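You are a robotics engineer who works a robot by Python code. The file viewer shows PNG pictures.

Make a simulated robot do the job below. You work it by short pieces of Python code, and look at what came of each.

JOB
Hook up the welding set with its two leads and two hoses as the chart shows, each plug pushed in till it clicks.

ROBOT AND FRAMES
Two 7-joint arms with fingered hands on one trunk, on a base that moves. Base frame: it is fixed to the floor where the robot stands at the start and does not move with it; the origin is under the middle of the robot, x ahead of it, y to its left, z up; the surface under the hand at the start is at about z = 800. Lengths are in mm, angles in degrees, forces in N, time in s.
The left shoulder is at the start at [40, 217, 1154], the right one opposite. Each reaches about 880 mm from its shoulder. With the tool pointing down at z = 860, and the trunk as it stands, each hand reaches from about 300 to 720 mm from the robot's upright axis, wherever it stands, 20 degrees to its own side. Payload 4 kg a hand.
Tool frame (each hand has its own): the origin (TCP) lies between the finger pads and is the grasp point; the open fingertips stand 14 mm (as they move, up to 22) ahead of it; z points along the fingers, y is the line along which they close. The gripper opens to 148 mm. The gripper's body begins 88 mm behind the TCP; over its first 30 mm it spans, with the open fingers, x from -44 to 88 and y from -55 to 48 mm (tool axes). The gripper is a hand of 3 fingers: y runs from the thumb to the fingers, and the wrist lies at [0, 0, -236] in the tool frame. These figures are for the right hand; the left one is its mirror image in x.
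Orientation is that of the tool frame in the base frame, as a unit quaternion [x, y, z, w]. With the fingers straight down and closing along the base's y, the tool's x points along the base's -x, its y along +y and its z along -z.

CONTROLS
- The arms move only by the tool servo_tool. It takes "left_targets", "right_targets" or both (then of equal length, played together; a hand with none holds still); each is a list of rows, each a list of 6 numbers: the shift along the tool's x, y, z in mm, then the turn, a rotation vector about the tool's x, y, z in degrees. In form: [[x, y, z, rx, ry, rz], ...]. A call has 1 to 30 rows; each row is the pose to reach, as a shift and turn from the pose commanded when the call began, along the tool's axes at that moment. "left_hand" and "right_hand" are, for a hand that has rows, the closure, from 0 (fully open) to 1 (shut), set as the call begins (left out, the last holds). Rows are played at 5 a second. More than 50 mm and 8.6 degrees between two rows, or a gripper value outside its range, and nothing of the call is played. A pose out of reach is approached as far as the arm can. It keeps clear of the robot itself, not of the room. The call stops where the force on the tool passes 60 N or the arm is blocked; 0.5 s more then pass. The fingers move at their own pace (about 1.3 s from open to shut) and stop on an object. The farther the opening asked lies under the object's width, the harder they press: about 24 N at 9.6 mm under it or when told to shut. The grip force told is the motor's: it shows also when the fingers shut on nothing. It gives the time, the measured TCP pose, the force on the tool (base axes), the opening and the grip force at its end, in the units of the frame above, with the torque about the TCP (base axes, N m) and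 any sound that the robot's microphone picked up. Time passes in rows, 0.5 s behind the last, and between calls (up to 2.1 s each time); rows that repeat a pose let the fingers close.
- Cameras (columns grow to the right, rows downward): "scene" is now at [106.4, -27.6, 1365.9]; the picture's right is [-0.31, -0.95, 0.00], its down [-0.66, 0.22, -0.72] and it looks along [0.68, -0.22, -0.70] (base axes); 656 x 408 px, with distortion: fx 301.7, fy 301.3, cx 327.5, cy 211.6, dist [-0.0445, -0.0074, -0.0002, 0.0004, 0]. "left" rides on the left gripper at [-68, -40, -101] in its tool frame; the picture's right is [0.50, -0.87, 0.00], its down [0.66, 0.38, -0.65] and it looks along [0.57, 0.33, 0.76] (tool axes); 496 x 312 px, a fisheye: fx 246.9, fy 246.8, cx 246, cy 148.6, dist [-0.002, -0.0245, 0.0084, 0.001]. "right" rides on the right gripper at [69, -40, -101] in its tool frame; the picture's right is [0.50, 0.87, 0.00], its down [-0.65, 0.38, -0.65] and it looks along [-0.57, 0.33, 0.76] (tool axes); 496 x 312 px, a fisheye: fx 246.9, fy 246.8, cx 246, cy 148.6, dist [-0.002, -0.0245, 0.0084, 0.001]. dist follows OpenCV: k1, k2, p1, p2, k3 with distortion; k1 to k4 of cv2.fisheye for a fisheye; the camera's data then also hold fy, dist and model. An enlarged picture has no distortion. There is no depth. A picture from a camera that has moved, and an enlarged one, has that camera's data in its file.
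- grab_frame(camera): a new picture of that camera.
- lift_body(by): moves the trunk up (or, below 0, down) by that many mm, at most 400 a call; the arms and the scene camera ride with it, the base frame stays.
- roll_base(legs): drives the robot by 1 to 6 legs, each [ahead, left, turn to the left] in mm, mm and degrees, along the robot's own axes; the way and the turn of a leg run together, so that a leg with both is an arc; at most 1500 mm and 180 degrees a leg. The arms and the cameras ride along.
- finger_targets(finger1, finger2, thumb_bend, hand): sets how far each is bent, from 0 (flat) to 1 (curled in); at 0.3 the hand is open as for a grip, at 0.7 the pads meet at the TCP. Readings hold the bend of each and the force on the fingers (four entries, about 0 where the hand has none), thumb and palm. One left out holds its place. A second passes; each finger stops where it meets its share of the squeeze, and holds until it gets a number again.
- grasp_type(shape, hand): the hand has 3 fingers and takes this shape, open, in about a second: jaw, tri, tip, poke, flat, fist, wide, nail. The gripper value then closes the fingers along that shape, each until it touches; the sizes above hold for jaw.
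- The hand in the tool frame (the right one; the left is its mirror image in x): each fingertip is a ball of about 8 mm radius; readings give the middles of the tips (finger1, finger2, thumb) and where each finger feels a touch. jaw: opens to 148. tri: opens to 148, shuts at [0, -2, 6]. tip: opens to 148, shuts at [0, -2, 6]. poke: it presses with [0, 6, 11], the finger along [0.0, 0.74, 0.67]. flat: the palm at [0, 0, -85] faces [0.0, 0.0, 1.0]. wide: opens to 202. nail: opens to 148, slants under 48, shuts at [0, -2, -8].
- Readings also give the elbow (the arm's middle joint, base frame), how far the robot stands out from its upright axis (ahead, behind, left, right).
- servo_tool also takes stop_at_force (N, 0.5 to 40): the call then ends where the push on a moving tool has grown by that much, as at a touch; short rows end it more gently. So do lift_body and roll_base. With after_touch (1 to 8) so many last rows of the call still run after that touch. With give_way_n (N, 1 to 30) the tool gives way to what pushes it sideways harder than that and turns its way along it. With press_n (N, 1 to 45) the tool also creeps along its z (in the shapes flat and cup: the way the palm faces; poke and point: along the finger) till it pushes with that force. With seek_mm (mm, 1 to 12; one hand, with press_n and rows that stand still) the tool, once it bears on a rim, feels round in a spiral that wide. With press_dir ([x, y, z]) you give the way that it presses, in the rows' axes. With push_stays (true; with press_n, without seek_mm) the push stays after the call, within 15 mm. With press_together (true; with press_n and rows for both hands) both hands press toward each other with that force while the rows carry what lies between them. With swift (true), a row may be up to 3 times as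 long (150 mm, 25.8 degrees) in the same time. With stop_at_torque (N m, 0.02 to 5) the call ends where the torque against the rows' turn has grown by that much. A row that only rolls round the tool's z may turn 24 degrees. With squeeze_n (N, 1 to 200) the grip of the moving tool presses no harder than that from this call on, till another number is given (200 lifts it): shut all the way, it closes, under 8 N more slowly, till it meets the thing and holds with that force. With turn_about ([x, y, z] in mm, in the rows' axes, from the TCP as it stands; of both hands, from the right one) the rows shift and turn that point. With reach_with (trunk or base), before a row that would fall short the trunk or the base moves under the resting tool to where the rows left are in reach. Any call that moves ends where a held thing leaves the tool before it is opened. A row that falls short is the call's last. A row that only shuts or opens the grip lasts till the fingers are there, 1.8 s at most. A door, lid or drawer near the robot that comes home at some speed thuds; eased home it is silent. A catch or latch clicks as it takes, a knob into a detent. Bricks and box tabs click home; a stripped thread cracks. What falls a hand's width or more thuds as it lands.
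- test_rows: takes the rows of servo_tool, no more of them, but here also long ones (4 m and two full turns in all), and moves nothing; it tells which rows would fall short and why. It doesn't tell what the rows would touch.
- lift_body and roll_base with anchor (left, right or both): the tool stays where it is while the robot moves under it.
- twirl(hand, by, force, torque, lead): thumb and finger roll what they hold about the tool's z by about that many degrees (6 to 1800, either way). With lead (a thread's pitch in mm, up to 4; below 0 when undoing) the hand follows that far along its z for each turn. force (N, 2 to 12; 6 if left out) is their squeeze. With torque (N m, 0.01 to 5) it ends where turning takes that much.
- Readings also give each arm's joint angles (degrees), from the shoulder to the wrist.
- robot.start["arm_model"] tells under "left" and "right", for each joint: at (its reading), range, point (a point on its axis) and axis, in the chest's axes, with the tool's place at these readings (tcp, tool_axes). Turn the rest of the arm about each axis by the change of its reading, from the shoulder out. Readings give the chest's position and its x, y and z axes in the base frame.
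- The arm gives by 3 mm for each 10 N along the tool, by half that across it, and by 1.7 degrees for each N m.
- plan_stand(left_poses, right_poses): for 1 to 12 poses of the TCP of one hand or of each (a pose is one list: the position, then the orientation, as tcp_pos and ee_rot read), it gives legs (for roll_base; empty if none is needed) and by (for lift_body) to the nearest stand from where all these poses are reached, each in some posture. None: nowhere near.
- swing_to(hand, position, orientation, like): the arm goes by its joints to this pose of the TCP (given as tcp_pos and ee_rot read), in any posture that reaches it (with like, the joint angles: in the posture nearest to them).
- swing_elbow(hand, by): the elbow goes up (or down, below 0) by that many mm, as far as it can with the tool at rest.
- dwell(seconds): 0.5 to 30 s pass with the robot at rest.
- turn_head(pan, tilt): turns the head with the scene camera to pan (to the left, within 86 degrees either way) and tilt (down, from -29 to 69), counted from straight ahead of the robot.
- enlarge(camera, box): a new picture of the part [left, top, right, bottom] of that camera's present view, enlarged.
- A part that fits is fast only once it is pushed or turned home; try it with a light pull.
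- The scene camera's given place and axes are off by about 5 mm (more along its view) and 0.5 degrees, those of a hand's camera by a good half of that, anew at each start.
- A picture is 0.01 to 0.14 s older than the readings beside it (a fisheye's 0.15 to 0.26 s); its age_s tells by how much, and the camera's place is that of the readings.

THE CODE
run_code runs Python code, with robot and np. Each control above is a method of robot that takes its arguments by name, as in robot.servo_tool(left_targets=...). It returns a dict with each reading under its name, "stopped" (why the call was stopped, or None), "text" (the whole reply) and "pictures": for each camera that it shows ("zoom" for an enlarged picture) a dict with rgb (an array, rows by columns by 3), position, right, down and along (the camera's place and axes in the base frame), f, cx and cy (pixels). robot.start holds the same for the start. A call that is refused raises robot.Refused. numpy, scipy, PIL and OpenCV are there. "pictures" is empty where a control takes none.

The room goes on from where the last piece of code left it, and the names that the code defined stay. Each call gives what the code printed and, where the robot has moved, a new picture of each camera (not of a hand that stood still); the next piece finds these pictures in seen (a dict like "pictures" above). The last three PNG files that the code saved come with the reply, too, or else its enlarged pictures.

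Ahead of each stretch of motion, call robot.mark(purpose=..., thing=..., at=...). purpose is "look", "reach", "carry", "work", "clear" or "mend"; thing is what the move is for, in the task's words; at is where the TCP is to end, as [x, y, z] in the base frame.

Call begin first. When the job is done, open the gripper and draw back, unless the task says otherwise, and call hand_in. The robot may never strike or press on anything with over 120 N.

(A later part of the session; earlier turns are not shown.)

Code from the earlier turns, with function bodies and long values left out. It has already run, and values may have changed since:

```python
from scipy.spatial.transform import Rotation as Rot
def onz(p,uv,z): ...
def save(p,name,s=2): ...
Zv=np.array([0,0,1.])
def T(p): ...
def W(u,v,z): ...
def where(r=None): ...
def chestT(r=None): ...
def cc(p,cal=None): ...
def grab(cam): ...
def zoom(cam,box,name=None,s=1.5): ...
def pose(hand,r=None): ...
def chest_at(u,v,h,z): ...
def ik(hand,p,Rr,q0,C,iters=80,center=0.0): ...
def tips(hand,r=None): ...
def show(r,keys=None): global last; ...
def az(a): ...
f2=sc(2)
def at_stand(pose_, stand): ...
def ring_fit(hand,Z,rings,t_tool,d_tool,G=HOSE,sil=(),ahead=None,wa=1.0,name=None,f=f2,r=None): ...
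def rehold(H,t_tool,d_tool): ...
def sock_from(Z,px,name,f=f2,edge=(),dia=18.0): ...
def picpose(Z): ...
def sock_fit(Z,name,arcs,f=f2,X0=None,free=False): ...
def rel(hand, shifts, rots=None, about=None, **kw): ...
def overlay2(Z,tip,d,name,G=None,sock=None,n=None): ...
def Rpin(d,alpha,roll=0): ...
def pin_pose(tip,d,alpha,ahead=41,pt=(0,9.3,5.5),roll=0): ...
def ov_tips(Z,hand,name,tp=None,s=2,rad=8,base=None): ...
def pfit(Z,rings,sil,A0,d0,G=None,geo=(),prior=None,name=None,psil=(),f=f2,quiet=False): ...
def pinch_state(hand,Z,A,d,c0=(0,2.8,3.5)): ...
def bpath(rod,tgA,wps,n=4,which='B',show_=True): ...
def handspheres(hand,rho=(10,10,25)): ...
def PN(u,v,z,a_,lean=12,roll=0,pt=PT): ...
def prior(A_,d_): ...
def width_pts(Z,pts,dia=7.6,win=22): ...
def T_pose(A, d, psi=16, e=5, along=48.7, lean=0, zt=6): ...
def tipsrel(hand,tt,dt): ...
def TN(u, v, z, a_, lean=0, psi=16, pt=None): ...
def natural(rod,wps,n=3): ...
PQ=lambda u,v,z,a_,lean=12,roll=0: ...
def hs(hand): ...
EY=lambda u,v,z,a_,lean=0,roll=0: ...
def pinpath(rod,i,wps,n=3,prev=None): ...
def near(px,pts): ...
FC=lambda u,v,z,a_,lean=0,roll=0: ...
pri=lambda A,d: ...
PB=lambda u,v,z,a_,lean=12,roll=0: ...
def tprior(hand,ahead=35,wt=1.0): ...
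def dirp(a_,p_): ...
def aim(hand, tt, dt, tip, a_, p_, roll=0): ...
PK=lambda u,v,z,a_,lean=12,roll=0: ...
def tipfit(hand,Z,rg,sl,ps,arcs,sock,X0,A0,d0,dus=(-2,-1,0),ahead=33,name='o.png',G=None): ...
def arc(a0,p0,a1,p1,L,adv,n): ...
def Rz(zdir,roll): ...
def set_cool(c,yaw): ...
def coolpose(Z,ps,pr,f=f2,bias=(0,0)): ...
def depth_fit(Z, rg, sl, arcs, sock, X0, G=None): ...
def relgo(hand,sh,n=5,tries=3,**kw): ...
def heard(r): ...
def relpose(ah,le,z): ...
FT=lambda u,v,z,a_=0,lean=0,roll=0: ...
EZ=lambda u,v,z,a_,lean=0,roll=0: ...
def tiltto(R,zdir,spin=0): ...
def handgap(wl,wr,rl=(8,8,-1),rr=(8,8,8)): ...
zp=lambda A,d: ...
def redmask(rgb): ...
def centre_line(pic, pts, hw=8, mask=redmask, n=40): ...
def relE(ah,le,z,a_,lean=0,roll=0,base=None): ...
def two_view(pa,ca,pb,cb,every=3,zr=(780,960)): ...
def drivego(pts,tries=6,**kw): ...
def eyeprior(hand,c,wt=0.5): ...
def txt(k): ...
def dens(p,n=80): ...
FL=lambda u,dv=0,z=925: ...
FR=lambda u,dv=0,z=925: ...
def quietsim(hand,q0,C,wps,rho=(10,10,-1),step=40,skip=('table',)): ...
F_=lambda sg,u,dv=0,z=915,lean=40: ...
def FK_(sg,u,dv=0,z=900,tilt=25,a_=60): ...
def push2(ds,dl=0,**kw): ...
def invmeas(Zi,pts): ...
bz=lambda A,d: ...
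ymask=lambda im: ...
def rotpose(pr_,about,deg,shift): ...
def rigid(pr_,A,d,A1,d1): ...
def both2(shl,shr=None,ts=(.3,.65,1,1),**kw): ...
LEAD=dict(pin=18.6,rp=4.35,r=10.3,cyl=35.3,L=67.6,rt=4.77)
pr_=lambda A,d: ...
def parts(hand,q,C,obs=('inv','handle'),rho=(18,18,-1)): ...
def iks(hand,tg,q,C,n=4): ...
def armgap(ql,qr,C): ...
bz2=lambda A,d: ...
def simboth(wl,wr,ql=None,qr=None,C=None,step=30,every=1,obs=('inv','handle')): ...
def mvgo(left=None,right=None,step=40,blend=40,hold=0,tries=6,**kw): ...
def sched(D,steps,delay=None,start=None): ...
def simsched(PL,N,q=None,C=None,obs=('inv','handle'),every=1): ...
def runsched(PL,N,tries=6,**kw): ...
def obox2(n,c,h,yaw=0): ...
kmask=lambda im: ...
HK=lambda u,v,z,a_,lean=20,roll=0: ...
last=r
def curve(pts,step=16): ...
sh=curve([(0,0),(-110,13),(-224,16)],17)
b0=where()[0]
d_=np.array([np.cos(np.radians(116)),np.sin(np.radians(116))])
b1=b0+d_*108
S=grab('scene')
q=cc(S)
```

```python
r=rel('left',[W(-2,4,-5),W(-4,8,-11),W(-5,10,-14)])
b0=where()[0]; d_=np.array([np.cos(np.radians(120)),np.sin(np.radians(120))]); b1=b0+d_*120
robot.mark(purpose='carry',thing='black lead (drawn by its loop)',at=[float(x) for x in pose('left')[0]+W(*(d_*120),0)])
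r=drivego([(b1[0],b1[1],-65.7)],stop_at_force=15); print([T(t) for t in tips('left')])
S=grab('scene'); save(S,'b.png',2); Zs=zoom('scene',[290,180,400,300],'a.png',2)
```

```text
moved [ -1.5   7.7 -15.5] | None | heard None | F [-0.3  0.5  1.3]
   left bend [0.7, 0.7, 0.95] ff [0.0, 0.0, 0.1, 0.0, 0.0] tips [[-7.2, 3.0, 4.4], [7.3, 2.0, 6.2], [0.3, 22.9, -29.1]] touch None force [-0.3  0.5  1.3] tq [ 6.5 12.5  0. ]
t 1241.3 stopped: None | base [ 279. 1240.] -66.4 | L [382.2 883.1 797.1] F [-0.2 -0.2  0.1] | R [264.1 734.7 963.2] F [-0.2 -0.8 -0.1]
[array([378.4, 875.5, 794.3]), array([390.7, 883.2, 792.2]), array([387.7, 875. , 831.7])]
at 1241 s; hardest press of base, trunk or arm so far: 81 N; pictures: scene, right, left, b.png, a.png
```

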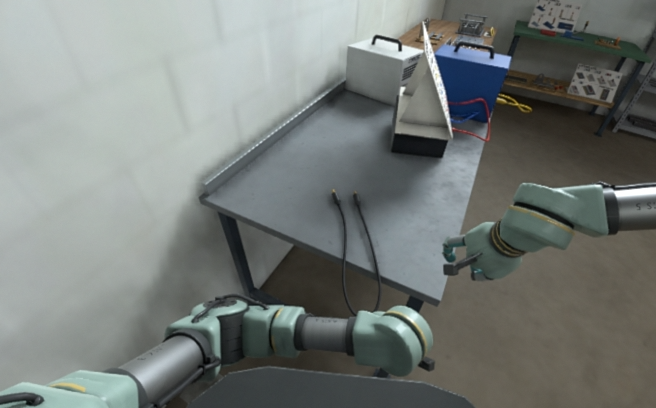

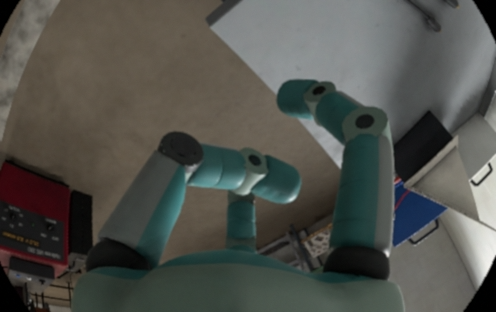

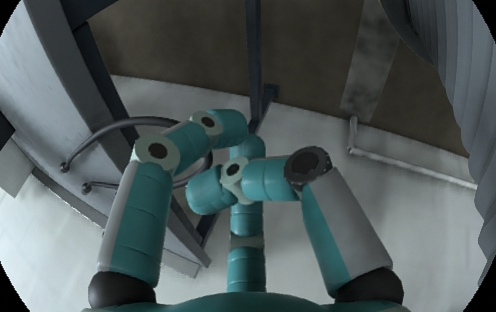

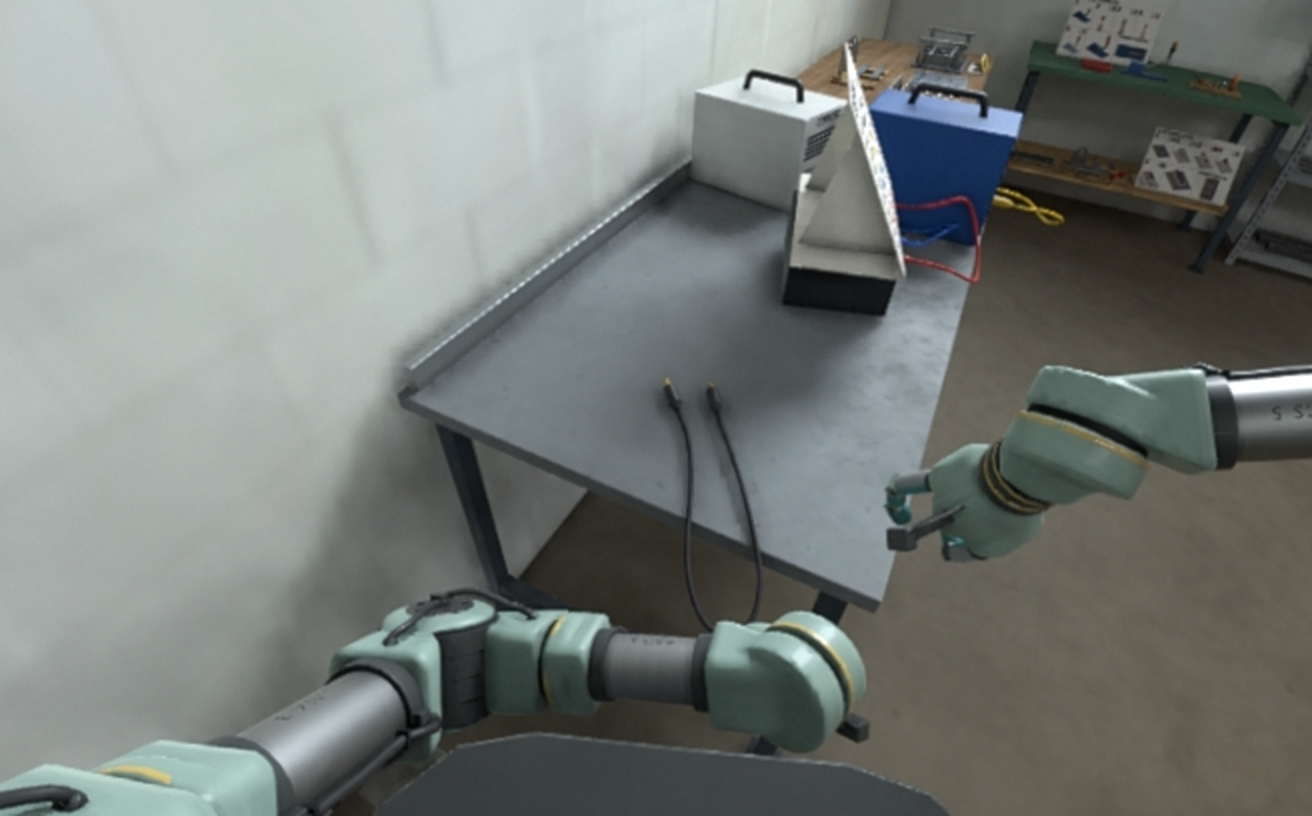

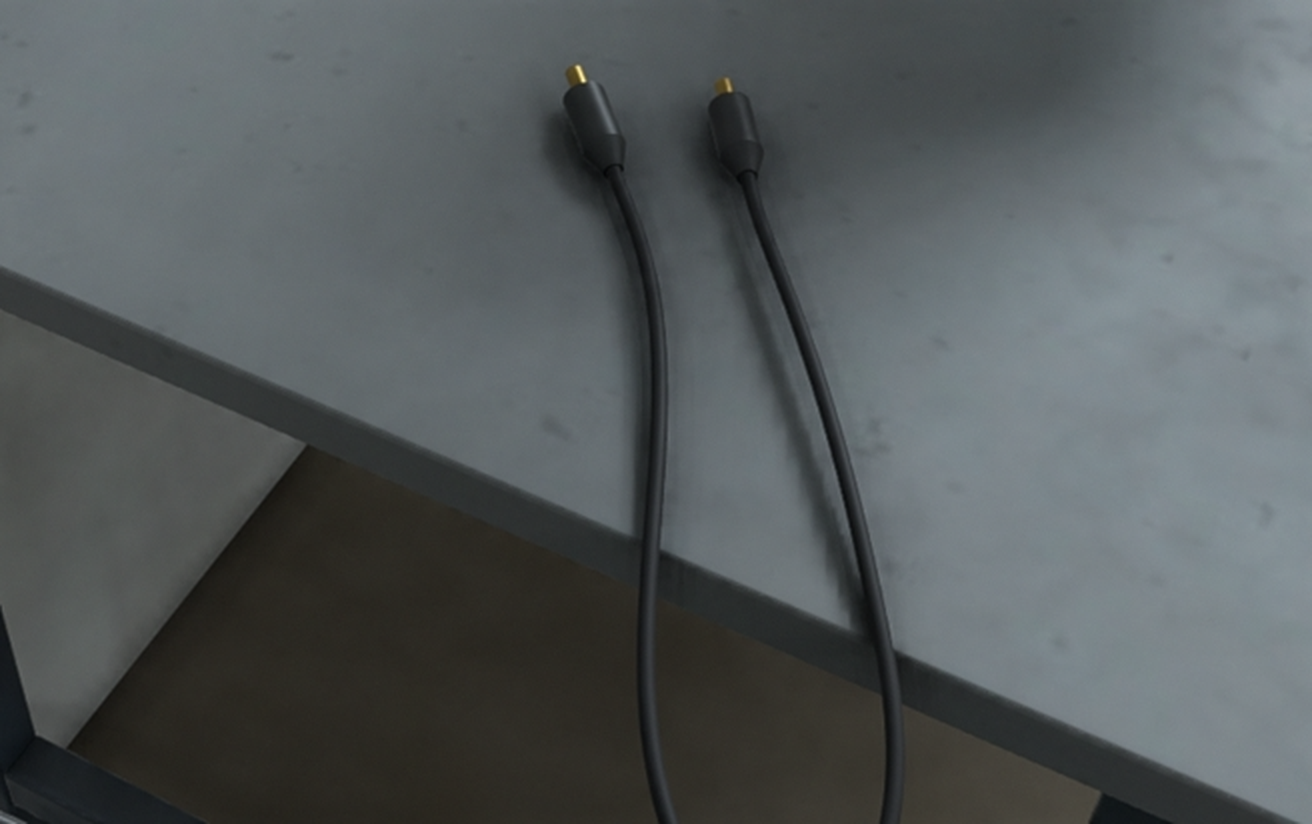

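```python
Zr=zoom('right',[340,0,480,90],'c.png',2)
Zl=zoom('left',[40,90,240,230],'d.png',2)
q=cc(Zs)
for nm,a,b in (('right',(723,81),(747,176)),('left',(573,69),(613,170))):
    A_=T(onz(q,f2(*a),811.8)); B_=T(onz(q,f2(*b),811.8)); print(nm,A_,B_,np.linalg.norm(A_-B_),np.degrees(np.arctan2(*(A_-B_)[1::-1])))
print([T(onz(q,f2(*p),805)).round() for p in [(645,255),(658,400),(652,540),(646,680),(665,820),(800,330),(850,490),(882,645),(893,780)]])
print([T(onz(q,f2(*p),801.5)).round() for p in [(0,267),(630,537),(900,652),(1290,815)]])
```

```text
right [622.6 470.6 811.8] [583.9 525.7 811.8] 67.33500804863823 -54.91142808809373
left [688.7 499.5 811.8] [638.4 553.3 811.8] 73.65601362865776 -46.884534131834684
[array([603., 588., 805.]), array([560., 661., 805.]), array([529., 726., 805.]), array([502., 784., 805.]), array([471., 831., 805.]), array([526., 595., 805.]), array([473., 665., 805.]), array([433., 726., 805.]), array([408., 777., 805.])]
[array([845., 736., 802.]), array([538., 727., 802.]), array([427., 723., 802.]), array([283., 717., 802.])]
at 1241 s; hardest press of base, trunk or arm so far: 81 N; pictures: c.png, d.png
```

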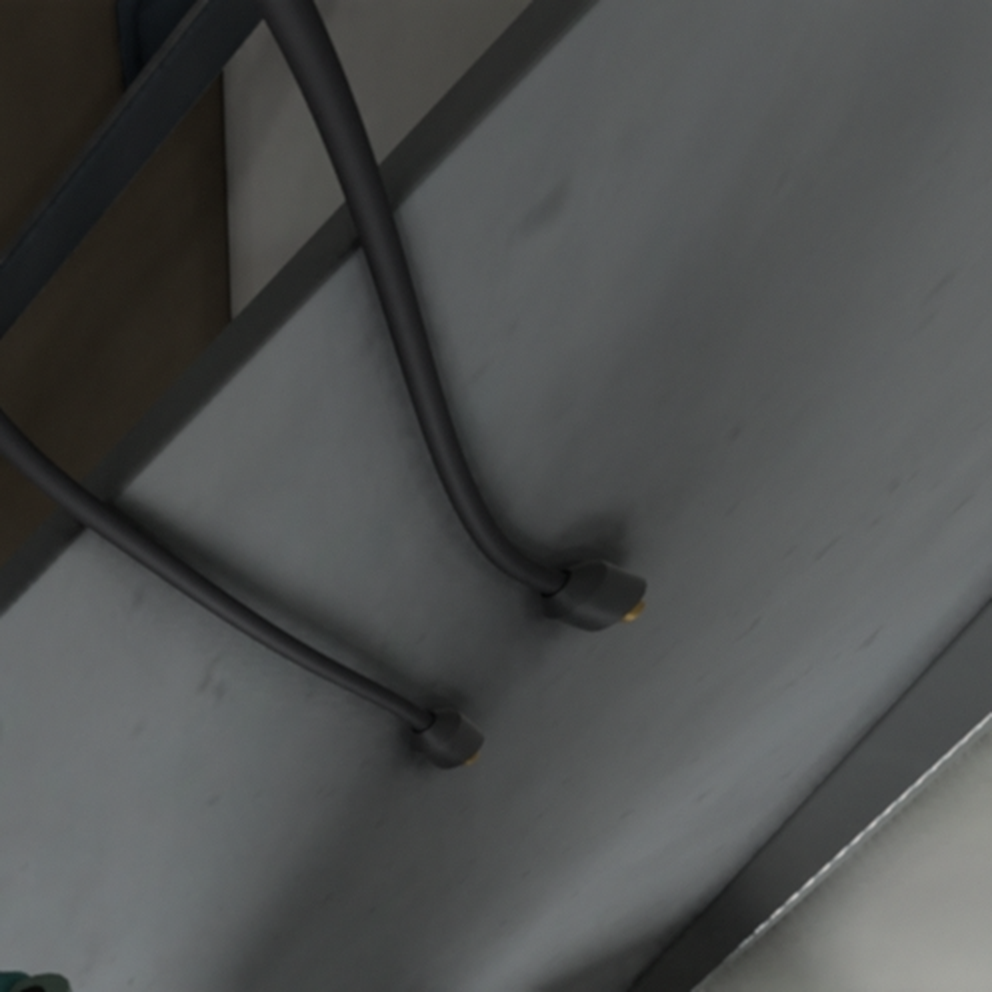

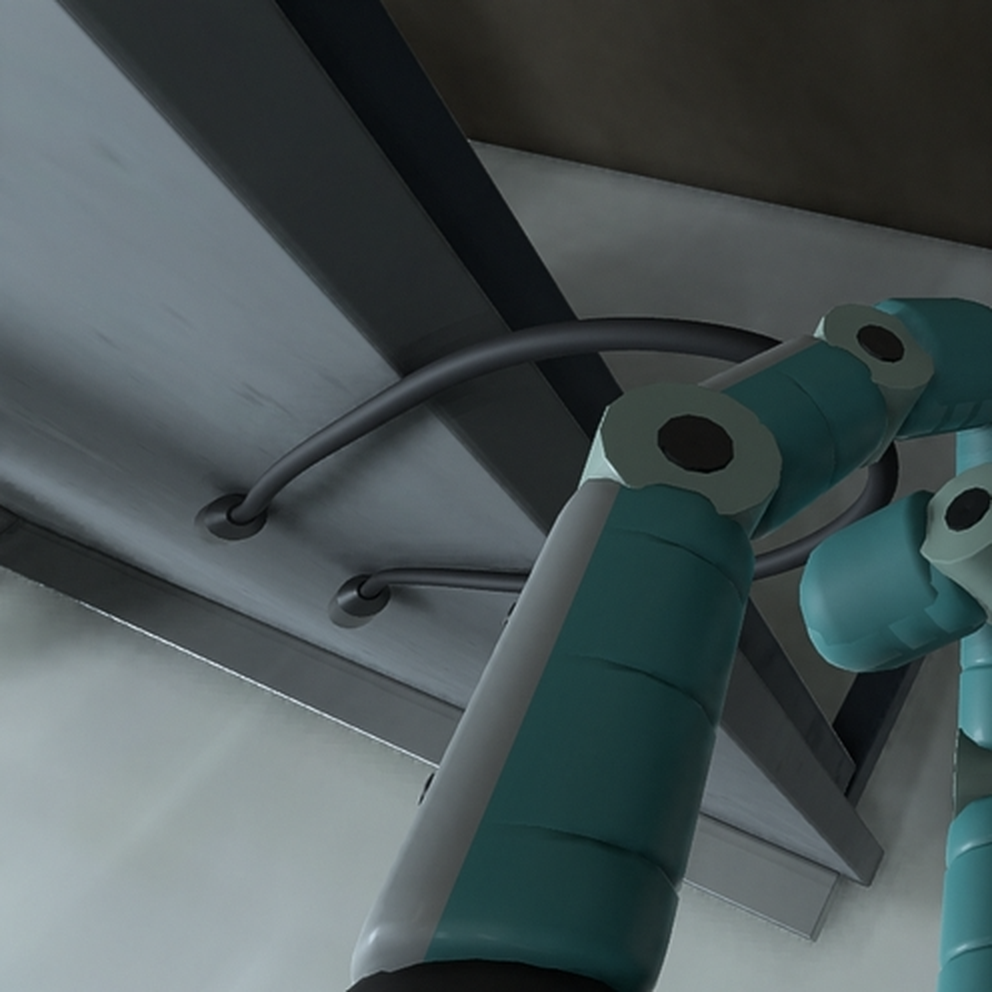

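```python
def pre(tg,b,cz=None):
    C0=chestT(last); C1=chest_at(*b,last['chest position'][2] if cz is None else cz); M=C0@np.linalg.inv(C1)
    return M[:3,:3]@tg[0]+M[:3,3],Rot.from_matrix(M[:3,:3])*tg[1]
ql=np.array(last['left_joint angles']); qr=np.array(last['right_joint angles']); C=chestT(last); cz=last['chest position'][2]; print(cz,ql,qr)
for b in [(225,1045,-52),(235,1050,-46),(260,1070,-50),(200,1030,-44)]:
    hl=EZ(503,782,900,-64,20); hr=FT(600,503,890,-49,22)
    PLs,Ns=sched({'left':[(pose('left')[0]+Zv*50,pose('left')[1]),pre(hl,b)],'right':[pre(hr,b)]},{'left':30,'right':35})
    q={'left':ql,'right':qr}
    for i in range(Ns):
        for h in q: q[h],e=ik(h,PLs[h][0][i],PLs[h][1][i],q[h],C,center=0.1)
    C2=chest_at(*b,cz); a1=quietsim('left',q['left'],C2,[EZ(503,782,795,-64,20)]); a2=quietsim('right',q['right'],C2,[FT(600,503,810,-49,22)])
    print(b,'L',a1[0].round(),a1[1:3],'R',a2[0].round(),a2[1:3],armgap(a1[0],a2[0],C2))
```

```text
1233.0 [  42.8    2.1  -84.6  104.8   72.4 -137.3  147.5] [ 107.9   47.8 -126.9  125.4 -134.3   69.3 -113.5]
(225, 1045, -52) L [  38.   25.  -77.  123.   65. -119.  111.] (0, 16) R [  80.    7. -116.   63. -125.   59. -128.] (0, 30) (164, 'finger', 'cam')
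(235, 1050, -46) L [  38.   18.  -78.  118.   65. -120.  107.] (0, 20) R [  82.   17. -117.   73. -130.   59. -121.] (0, 30) (164, 'finger', 'cam')
(260, 1070, -50) L [  40.   17.  -80.  117.   66. -122.  114.] (0, 21) R [  82.   16. -117.   71. -127.   58. -126.] (0, 30) (164, 'finger', 'cam')
(200, 1030, -44) L [  36.   22.  -73.  119.   64. -117.   98.] (0, 19) R [  81.   14. -117.   69. -129.   61. -120.] (0, 30) (164, 'finger', 'cam')
at 1241 s; hardest press of base, trunk or arm so far: 81 N; pictures: none, as the robot has not moved
```

```python
b=(230,1048,-48); hl=EZ(503,782,880,-64,20); hr=FT(600,503,880,-49,22)
PLs,Ns=sched({'left':[(pose('left')[0]+Zv*45,pose('left')[1]),pre(hl,b)],'right':[pre(hr,b)]},{'left':25,'right':38}); q_=simsched(PLs,Ns,obs=('table',),every=3)
robot.mark(purpose='reach',thing='black lead plug',at=[float(x) for x in hr[0]])
r=runsched(PLs,Ns,squeeze_n=70)
r=drivego([b])
last=robot.finger_targets(finger1=0.6,finger2=0.6,thumb_bend=0.92,hand='right'); last=robot.finger_targets(finger1=0.58,finger2=0.58,thumb_bend=0.97,hand='left'); show(last); hs('left'); hs('right')
Z=zoom('right',[176,50,346,190],'a.png',2)
```

```text
0 [array([382., 883., 809.]), array([279., 728., 958.])] err [0, 0] mg [23, 22] gap (83, 'fore', 'cam') L {} R {}
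3 [array([418., 903., 859.]), array([367., 685., 927.])] err [0, 0] mg [22, 27] gap (107, 'finger', 'cam') L {} R {}
6 [array([460., 926., 879.]), array([449., 646., 898.])] err [0, 0] mg [15, 30] gap (156, 'finger', 'cam') L {} R {}
7 [array([460., 926., 879.]), array([461., 640., 894.])] err [0, 0] mg [15, 30] gap (160, 'finger', 'cam') L {} R {}
t 1243.4 stopped: None | base [ 279. 1240.] -66.4 | L [461.3 924.9 878.7] F [ 0.8 -0.2 -0.8] | R [459.1 639.6 894.4] F [ 0.4 -0.2  0.4]
left at [461.3 924.9 878.7] err [ 1.4 -0.8 -0.3] deg 0.3 q [52.5, 20.3, -79.8, 130.1, 88.0, -133.7, 128.6]
right at [459.1 639.6 894.4] err [-1.8 -0.9  0.5] deg 0.2 q [91.4, 16.7, -118.8, 79.8, -124.2, 63.1, -121.9]
t 1245.8 stopped: None | base [ 232. 1041.] -47.6 | L [509.3 796.5 876.7] F [1.  0.1 0. ] | R [597.3 525.3 890.7] F [-0.3 -0.4 -0.9]
t 1249.5 stopped: None | base [ 232. 1041.] -48.0 | L [505.4 804.9 882. ] F [0.4 0.2 0.3] | R [591.5 528.6 894.9] F [ 0.5 -0.7 -0.4]
   left bend [0.57, 0.57, 0.98] ff [0.0, 0.0, 0.0, 0.1, 0.1] tips [[-27.4, 16.0, 6.0], [27.9, 15.8, 5.3], [0.4, 27.1, -33.3]] touch None force [0.4 0.2 0.3] tq [ 19.6  37.6 -20. ]
   right bend [0.6, 0.6, 0.92] ff [0.0, 0.0, 0.0, 0.0, 0.0] tips [[23.4, 13.2, 6.1], [-22.0, 13.0, 6.2], [-0.3, 23.3, -24.2]] touch None force [ 0.5 -0.7 -0.4] tq [9.5 3.  0. ]
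at 1250 s; hardest press of base, trunk or arm so far: 81 N; pictures: scene, right, left, a.png
```

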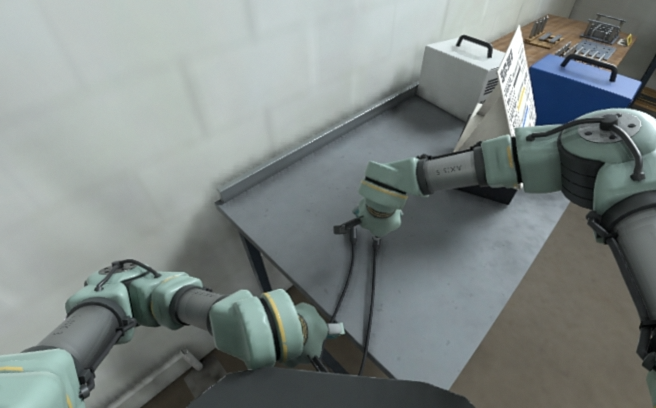

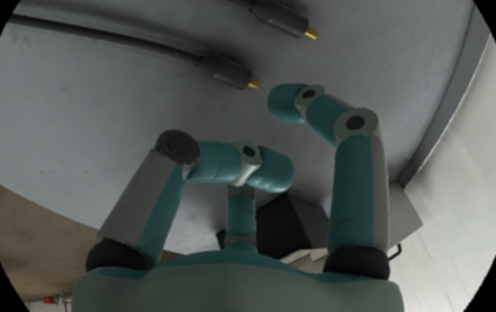

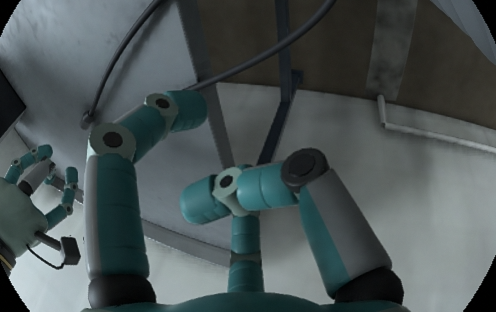

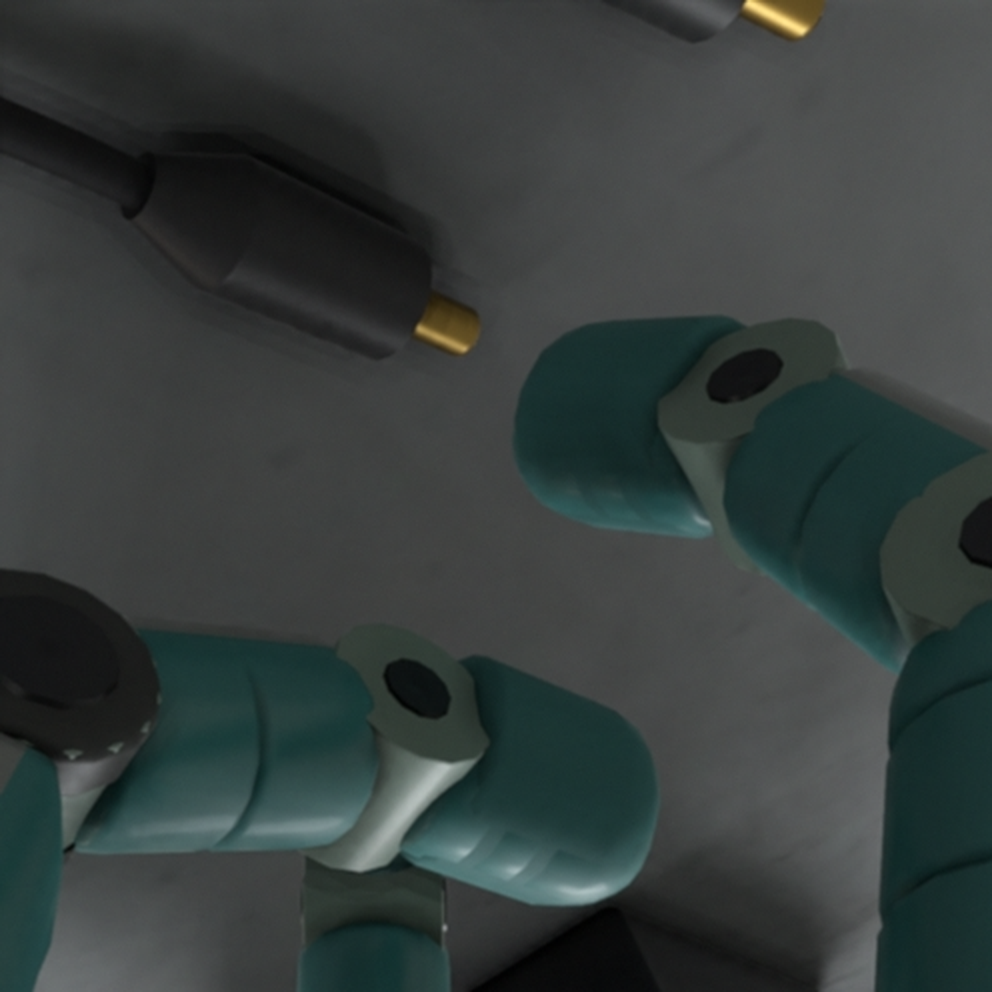

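```python
Z=zoom('right',[185,35,275,110],'a.png',2)
```

```text
at 1250 s; hardest press of base, trunk or arm so far: 81 N; pictures: a.png
```

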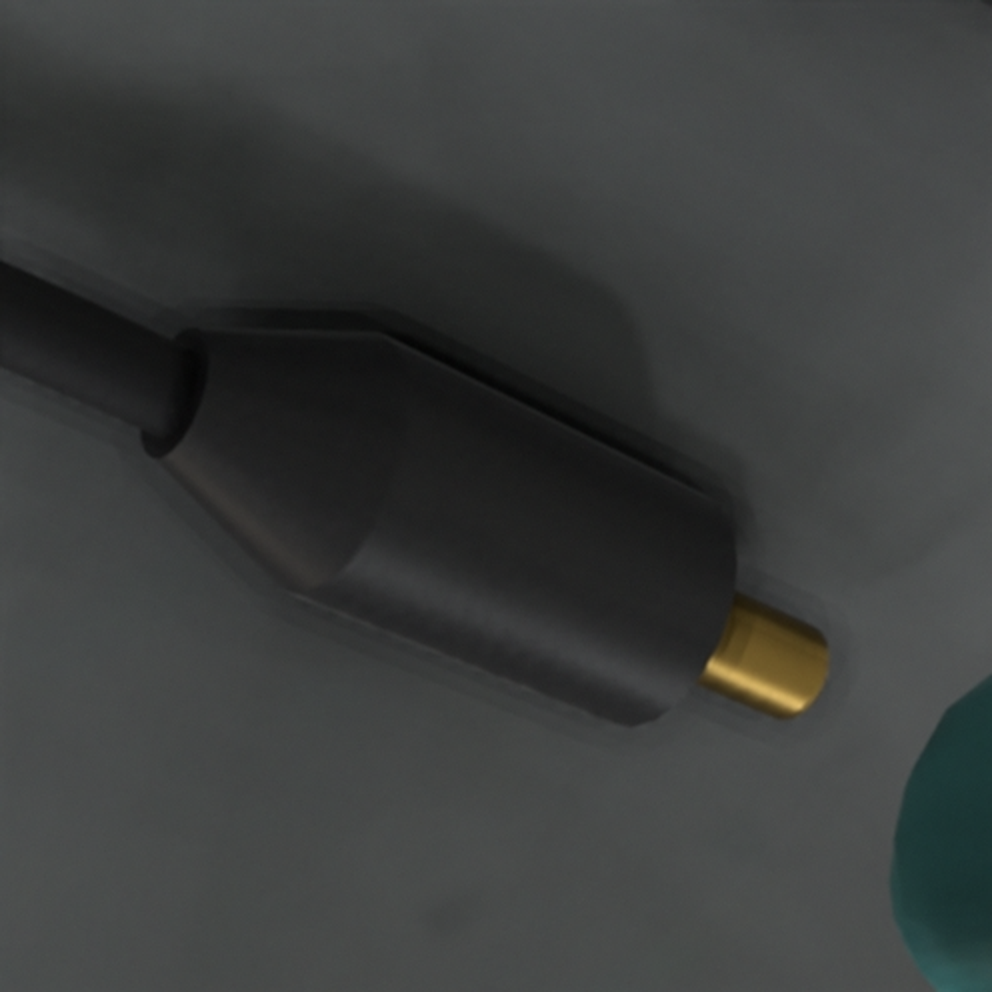

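```python
def bright(Z,name,g=0.55,s=2):
    im=(Z['rgb'].astype(float)/255)**g; lo,hi=np.percentile(im,0.5),np.percentile(im,99); save((np.clip((im-lo)/(hi-lo),0,1)*255).astype(np.uint8),name,s)
rg={'tip':[(829,650),(826,680),(812,705),(795,716)],'face':[(733,520),(737,560),(733,600),(700,678),(668,712),(640,726)],'cone':[(404,400),(395,470),(372,530),(340,575),(310,594)],'tail':[(203,338),(207,365),(197,405),(180,440),(162,457)]}
sl=[(420,351),(550,419),(680,483),(350,617),(470,666),(590,714)]; ps=[(770,607),(805,625),(725,697),(765,712)]
bz2=lambda A,d:[2*((A-d*18.6)[2]-811.8)]
A,d,g=pfit(Z,rg,sl,W(622,471,811),az(-55),G=LEAD,prior=bz2,psil=ps,name='o.png')
A,d,g=pfit(Z,rg,sl,W(622,471,811),az(-55),G=LEAD,psil=ps)
A,d,g=pfit(Z,rg,sl,W(622,471,811),az(-55),G=LEAD,prior=bz2,psil=ps,geo=('pin','cyl','L','r'))
```

```text
pfit rms 0.14 tip [622.3 472.6 810.7] az -56.0 pitch -3.3 {}
pfit rms 0.14 tip [622.5 471.7 809.8] az -55.8 pitch -2.8 {}
pfit rms 0.11 tip [622.2 474.  812.5] az -53.6 pitch 2.2 {'pin': 16.75, 'cyl': 33.04, 'L': 63.64, 'r': 10.29}
at 1250 s; hardest press of base, trunk or arm so far: 81 N; pictures: o.png
```

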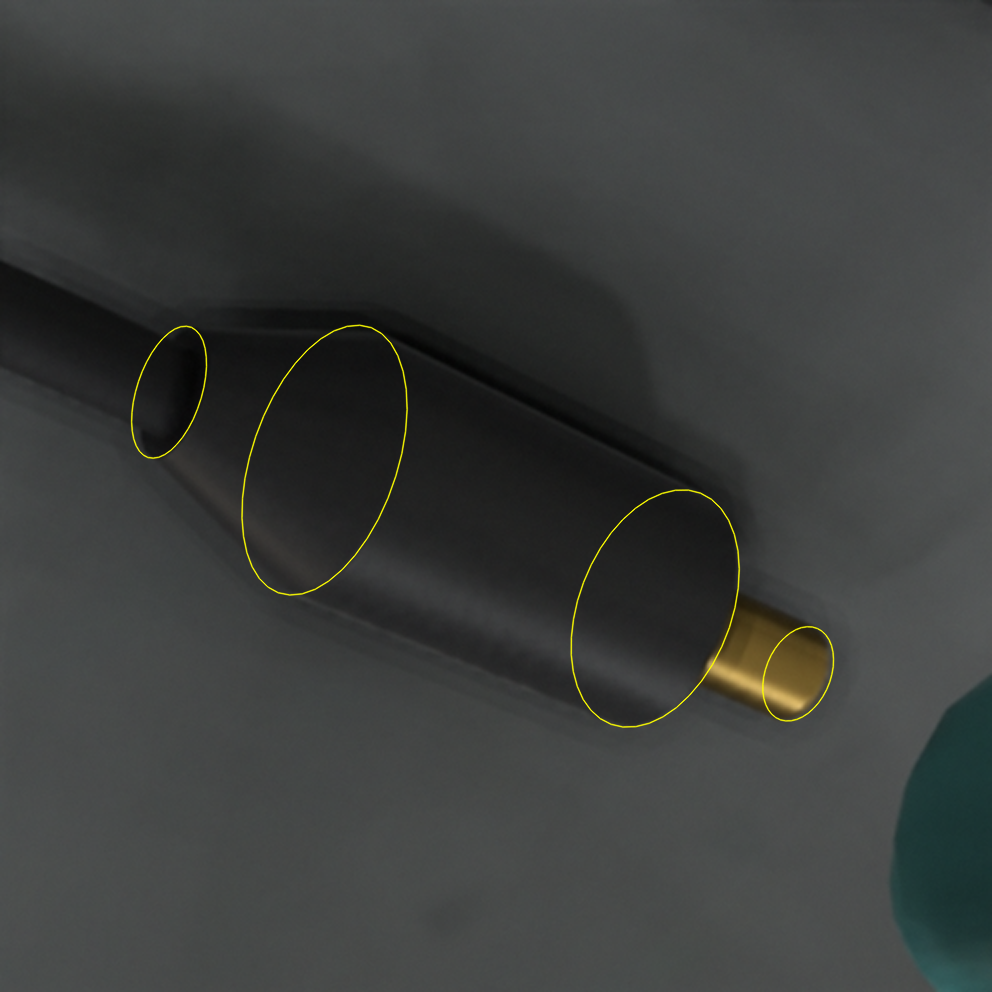

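```python
A,d,g=pfit(Z,rg,sl,W(622,471,811),az(-55),G=LEAD,prior=bz2,psil=ps,quiet=True)
pc=T(A-d*39); print(pc)
tg=FT(pc[0],pc[1],826,-50,22)
robot.mark(purpose='reach',thing='black lead plug',at=[float(x) for x in FT(pc[0],pc[1],809.5,-50,22)[0]])
r=mvgo(right=[FT(pc[0],pc[1],850,-50,22),tg],step=22,blend=15,hold=1)
tp=tips('right'); mid=(tp[0]+tp[1])/2; print('mid',T(mid),'lateral',(mid-A)@np.cross(Zv,az(-56)),'behind',(A-mid)@az(-56))
Z=zoom('right',[176,50,346,190],'a.png',2); bright(Z,'a.png')
```

```text
[600.5 504.9 813. ]
t 1252.0 stopped: None | base [ 232. 1041.] -48.0 | L [505.4 805.3 881.9] F [0.3 1.  0.2] | R [597.5 517.7 828.1] F [ 0.2 -0.4  0.4]
right at [597.5 517.7 828.1] err [5.  3.3 0.7] deg 0.6 q [88.0, 12.3, -121.7, 82.5, -133.9, 64.1, -109.6]
mid [607.4 507.1 827.4] lateral 6.954213348855601 behind 36.979482767711424
at 1252 s; hardest press of base, trunk or arm so far: 81 N; pictures: scene, right, a.png
```

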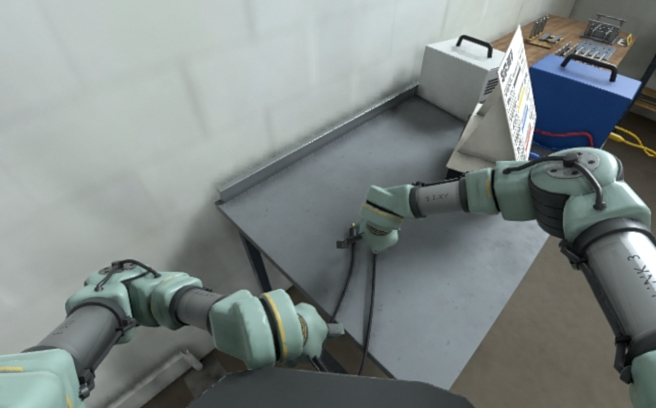

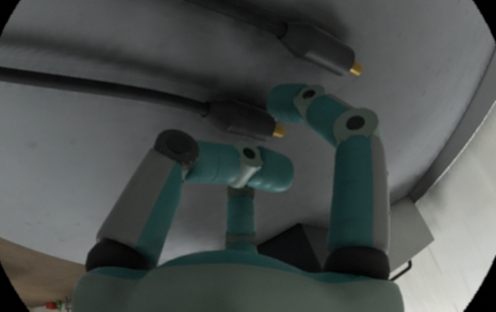

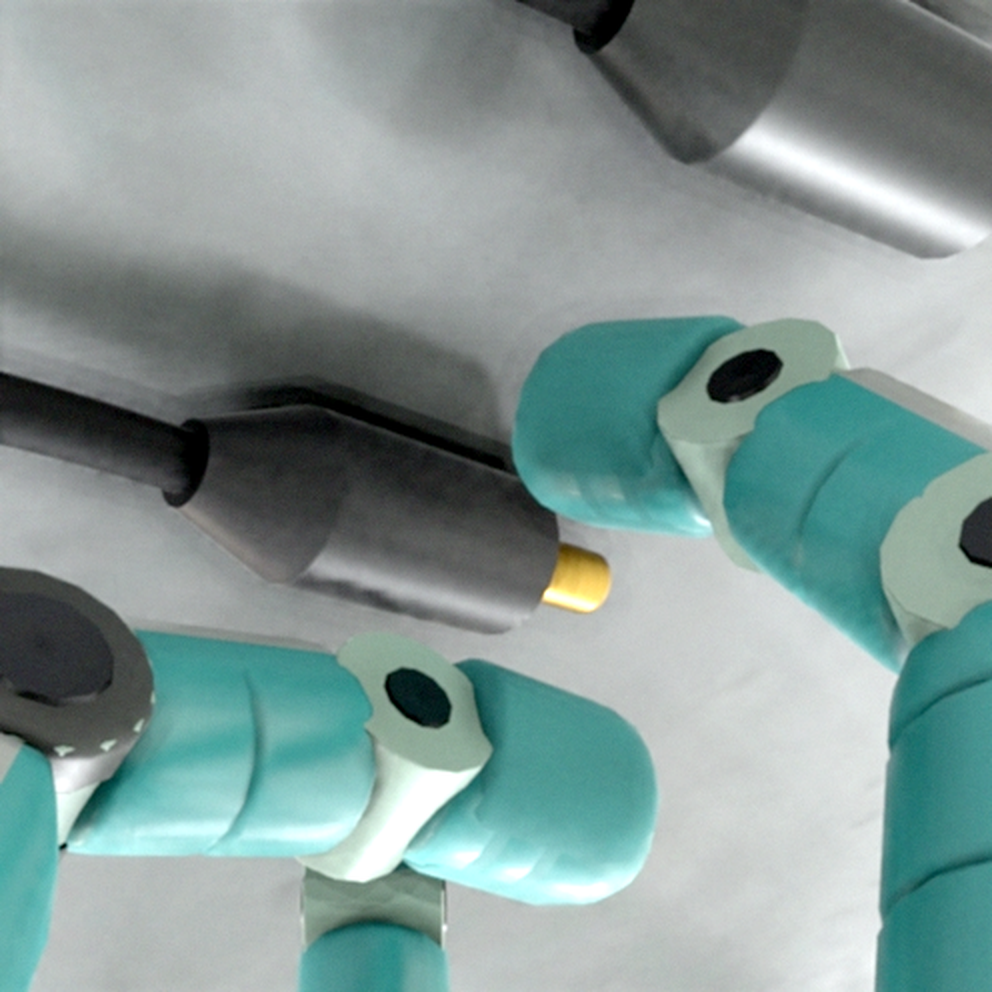

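```python
rg={'tip':[(608,568),(610,585),(603,603),(592,611)],'face':[(556,520),(559,545),(553,575),(538,605),(520,626),(500,632)],'cone':[(347,470),(338,520),(315,560),(290,580)],'tail':[(203,428),(208,450),(202,478),(190,498),(178,505)]}
sl=[(360,418),(430,443),(500,470),(320,589),(400,611),(470,629)]; ps=[(570,545),(590,551),(555,603),(575,610)]
A,d,g=pfit(Z,rg,sl,A,d,G=LEAD,prior=bz2,psil=ps)
dh=np.array([d[0],d[1],0]); dh/=np.linalg.norm(dh); lh=np.cross(Zv,dh)
tp=tips('right'); mid=(tp[0]+tp[1])/2; goal=A-d*37.5; e=goal-mid; e[2]=0; print('shift',T(e),'lat',e@lh,'fwd',e@dh)
r=rel('right',[e*0.6,e-Zv*2,e-Zv*7,e-Zv*12,e-Zv*15,e-Zv*17,e-Zv*18.5,e-Zv*20,e-Zv*21],stop_at_force=2)
tp=tips('right'); mid=(tp[0]+tp[1])/2; print([T(t) for t in tp],'lateral',(mid-A)@lh,'behind',(A-mid)@dh)
Z=zoom('right',[176,50,346,190],'a.png',2); bright(Z,'a.png')
```

```text
pfit rms 0.25 tip [621.5 473.7 810.9] az -56.7 pitch -2.4 {}
shift [-6.4 -2.1  0. ] lat -6.492832310014567 fwd -1.7038575500551034
moved [-11.   -3.  -16.7] | stopped in row 8 (right hand): the force on the tool changed by as much as was asked; the commanded pose now lies on the row's line, as far along as the tool got | heard None | F [0.1 1.4 2. ]
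   right bend [0.6, 0.6, 0.93] ff [1.3, 0.0, 0.1, 0.0, 0.0] tips [[23.4, 13.2, 6.1], [-22.0, 13.0, 6.2], [-0.3, 23.3, -24.2]] touch [[24.9, 8.1, 16.0], None, None] force [0.1 1.4 2. ] tq [ -4.  -53.7  30. ]
[array([613.7, 518.6, 810.7]), array([578.8, 489.6, 810.7]), array([594.2, 505.1, 842.6])] lateral -4.462101246316485 behind 39.32506218217215
at 1254 s; hardest press of base, trunk or arm so far: 81 N; pictures: scene, right, a.png
```

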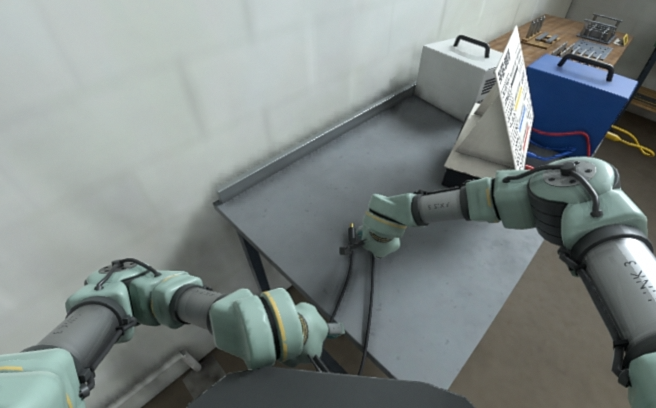

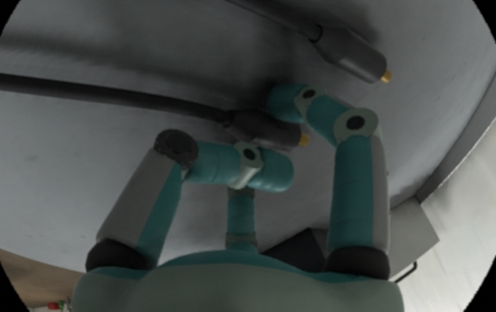

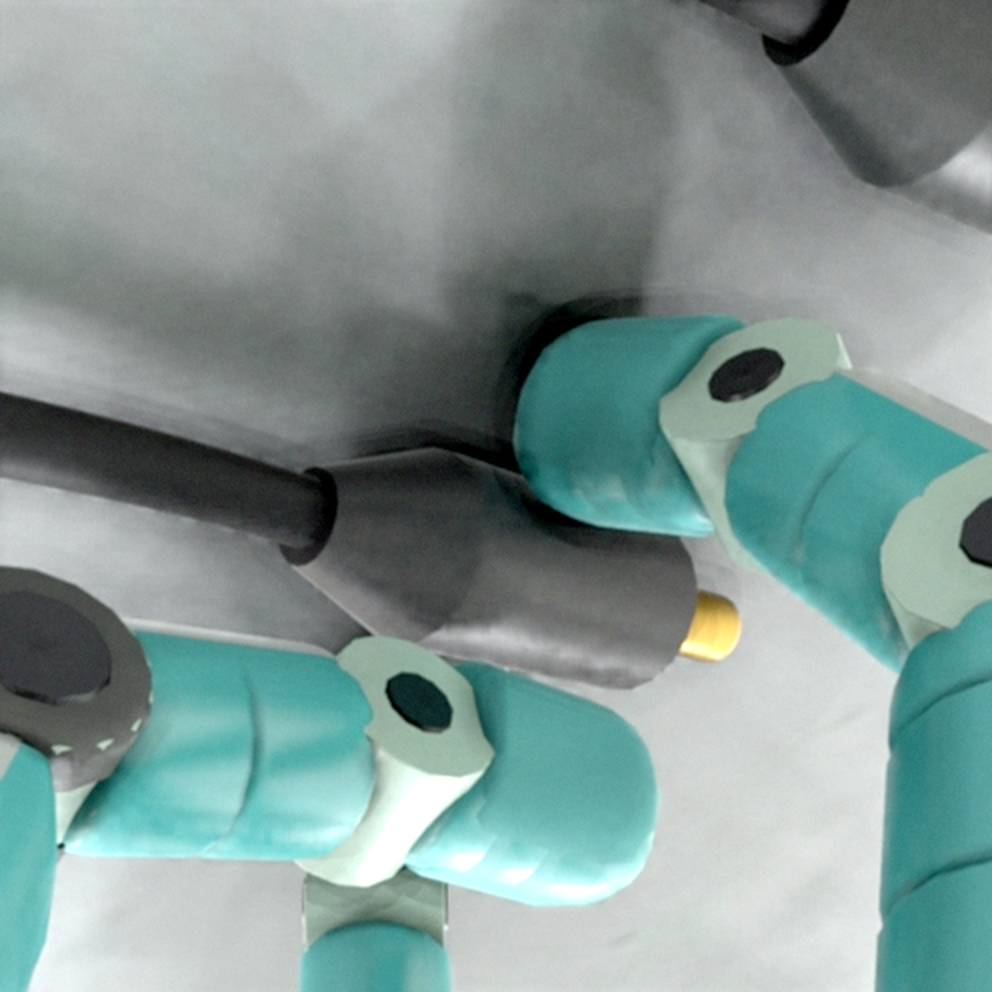

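```python
rg={'tip':[(738,612),(740,630),(733,650),(722,659)],'face':[(688,548),(696,580),(692,615),(676,655),(655,678),(635,687)],'cone':[(472,540),(465,590),(445,625)],'tail':[(330,475),(337,500),(331,533),(317,557),(303,565)]}
sl=[(480,463),(510,473),(480,660),(550,674),(610,685)]; ps=[(705,592),(720,596),(690,657),(705,660)]
A,d,g=pfit(Z,rg,sl,A,d,G=LEAD,prior=bz2,psil=ps)
tp=tips('right'); mid=(tp[0]+tp[1])/2; print('lateral',(mid-A)@lh,'behind',(A-mid)@dh,'axis z at pinch',(A-d*39)[2])
```

```text
pfit rms 0.41 tip [619.9 473.9 810.7] az -56.6 pitch -2.7 {}
lateral -3.189719665041972 behind 38.292406641771606 axis z at pinch 812.5382185601757
at 1254 s; hardest press of base, trunk or arm so far: 81 N; pictures: none, as the robot has not moved
```

```python
r=rel('right',[lh*2+dh*0.5,lh*3.2+dh*0.8-Zv*0.3,lh*3.2+dh*0.8-Zv*0.3]); tp=tips('right'); mid=(tp[0]+tp[1])/2; print([T(t) for t in tp],'lateral',(mid-A)@lh,'behind',(A-mid)@dh)
if abs((mid-A)@lh)<2:
    last=robot.finger_targets(finger1=0.76,finger2=0.76,hand='right'); hs('right'); print([T(t) for t in tips('right')])
Z=zoom('right',[176,50,346,190],'a.png',2); bright(Z,'a.png')
```

```text
moved [ 2.8 -0.8 -0.8] | None | heard None | F [-0.9  0.5  0.1]
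   right bend [0.6, 0.6, 0.92] ff [1.2, 0.1, 0.1, 0.1, 0.0] tips [[23.4, 13.2, 6.1], [-22.8, 13.4, 4.5], [-0.3, 23.3, -24.2]] touch [[24.4, 9.4, 14.7], None, None] force [-0.9  0.5  0.1] tq [  2.5 -41.2 -10. ]
[array([616.5, 517.8, 809.9]), array([580.7, 488.5, 811.6]), array([596.9, 504.4, 841.9])] lateral -1.726464787896657 behind 36.19202492105108
   right bend [0.61, 0.7, 0.92] ff [12.0, 6.0, 0.0, 0.0, 0.0] tips [[19.8, 12.3, 7.9], [-9.4, 2.9, 2.5], [-0.3, 23.3, -24.2]] touch [[19.3, 8.9, 12.7], [-5.5, 4.9, 4.8], None] force [-1.4 -1.4  6. ] tq [   0.4 -167.6    0. ]
[array([611.9, 515.5, 810.6]), array([582.6, 505. , 811.9]), array([595.1, 504.2, 844.4])]
at 1257 s; hardest press of base, trunk or arm so far: 81 N; pictures: scene, a.png
```

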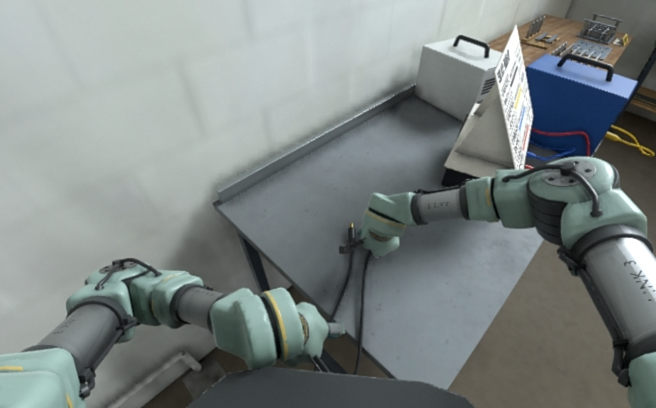

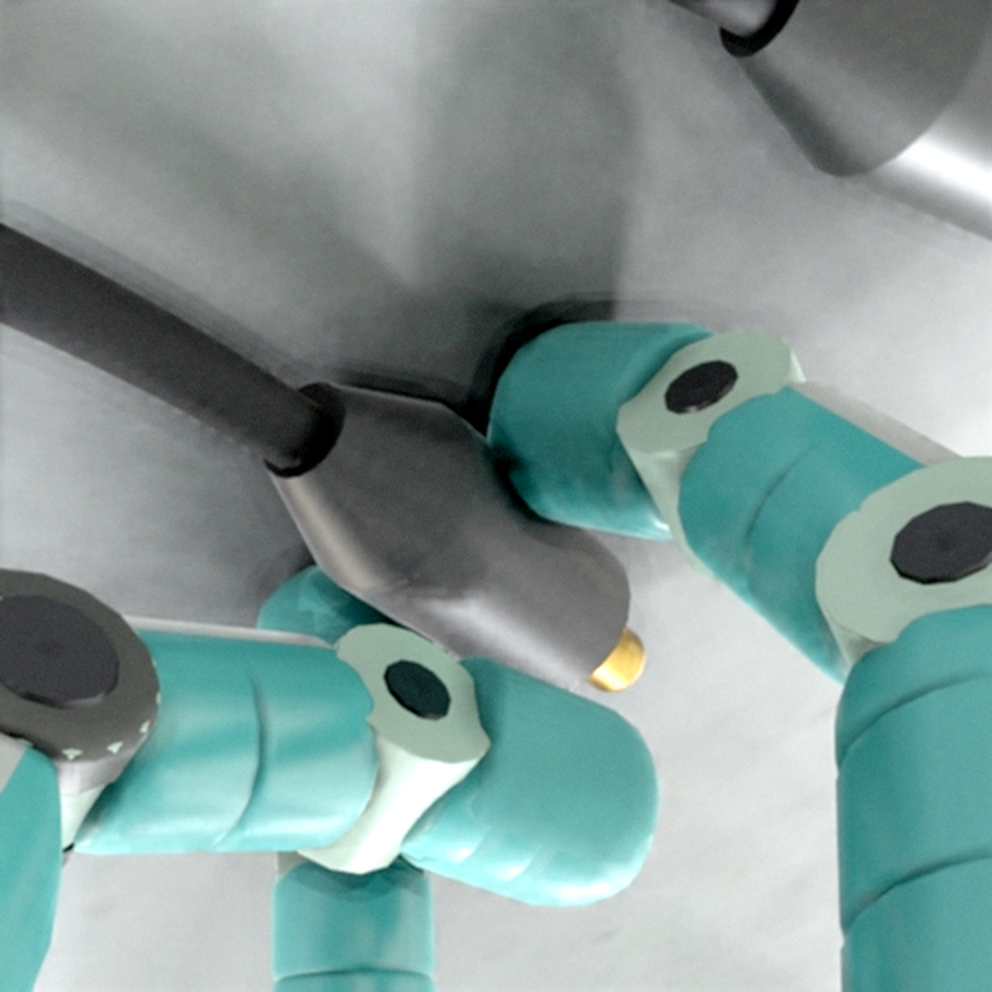

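```python
rg={'tip':[(642,645),(644,663),(635,680),(618,690)],'face':[(612,548),(626,575),(629,610),(618,645),(598,672)],'tail':[(330,388),(343,408),(340,438),(322,463),(298,476),(278,474)]}
sl=[(465,418),(485,435),(390,615),(430,640),(520,668)]
A2,d2,g=pfit(Z,rg,sl[:4],A,d,G=LEAD,name='o.png'); st=pinch_state('right',Z,A2,d2,c0=(5,7,5))
A3,d3,g=pfit(Z,rg,sl[:4],A,d,G=LEAD,prior=bz2); st=pinch_state('right',Z,A3,d3,c0=(5,7,5))
P,R=pose('right'); print(T(R.apply([1,0,0])*100))
```

```text
pfit rms 0.13 tip [610.8 469.4 809.2] az -71.5 pitch -1.5 {}
  in hand: tip [-11.4  42.8  21.6] a_rel 22.3 yaw -21.4 ahead 42.8 pivot [4.1 6.4 5.4]
pfit rms 0.22 tip [610.2 472.5 810.9] az -71.9 pitch -2.5 {}
  in hand: tip [-9.9 40.9 19. ] a_rel 23.3 yaw -21.8 ahead 39.6 pivot [4.8 7.7 3.4]
[76.7 64.1  0.2]
at 1257 s; hardest press of base, trunk or arm so far: 81 N; pictures: o.png
```

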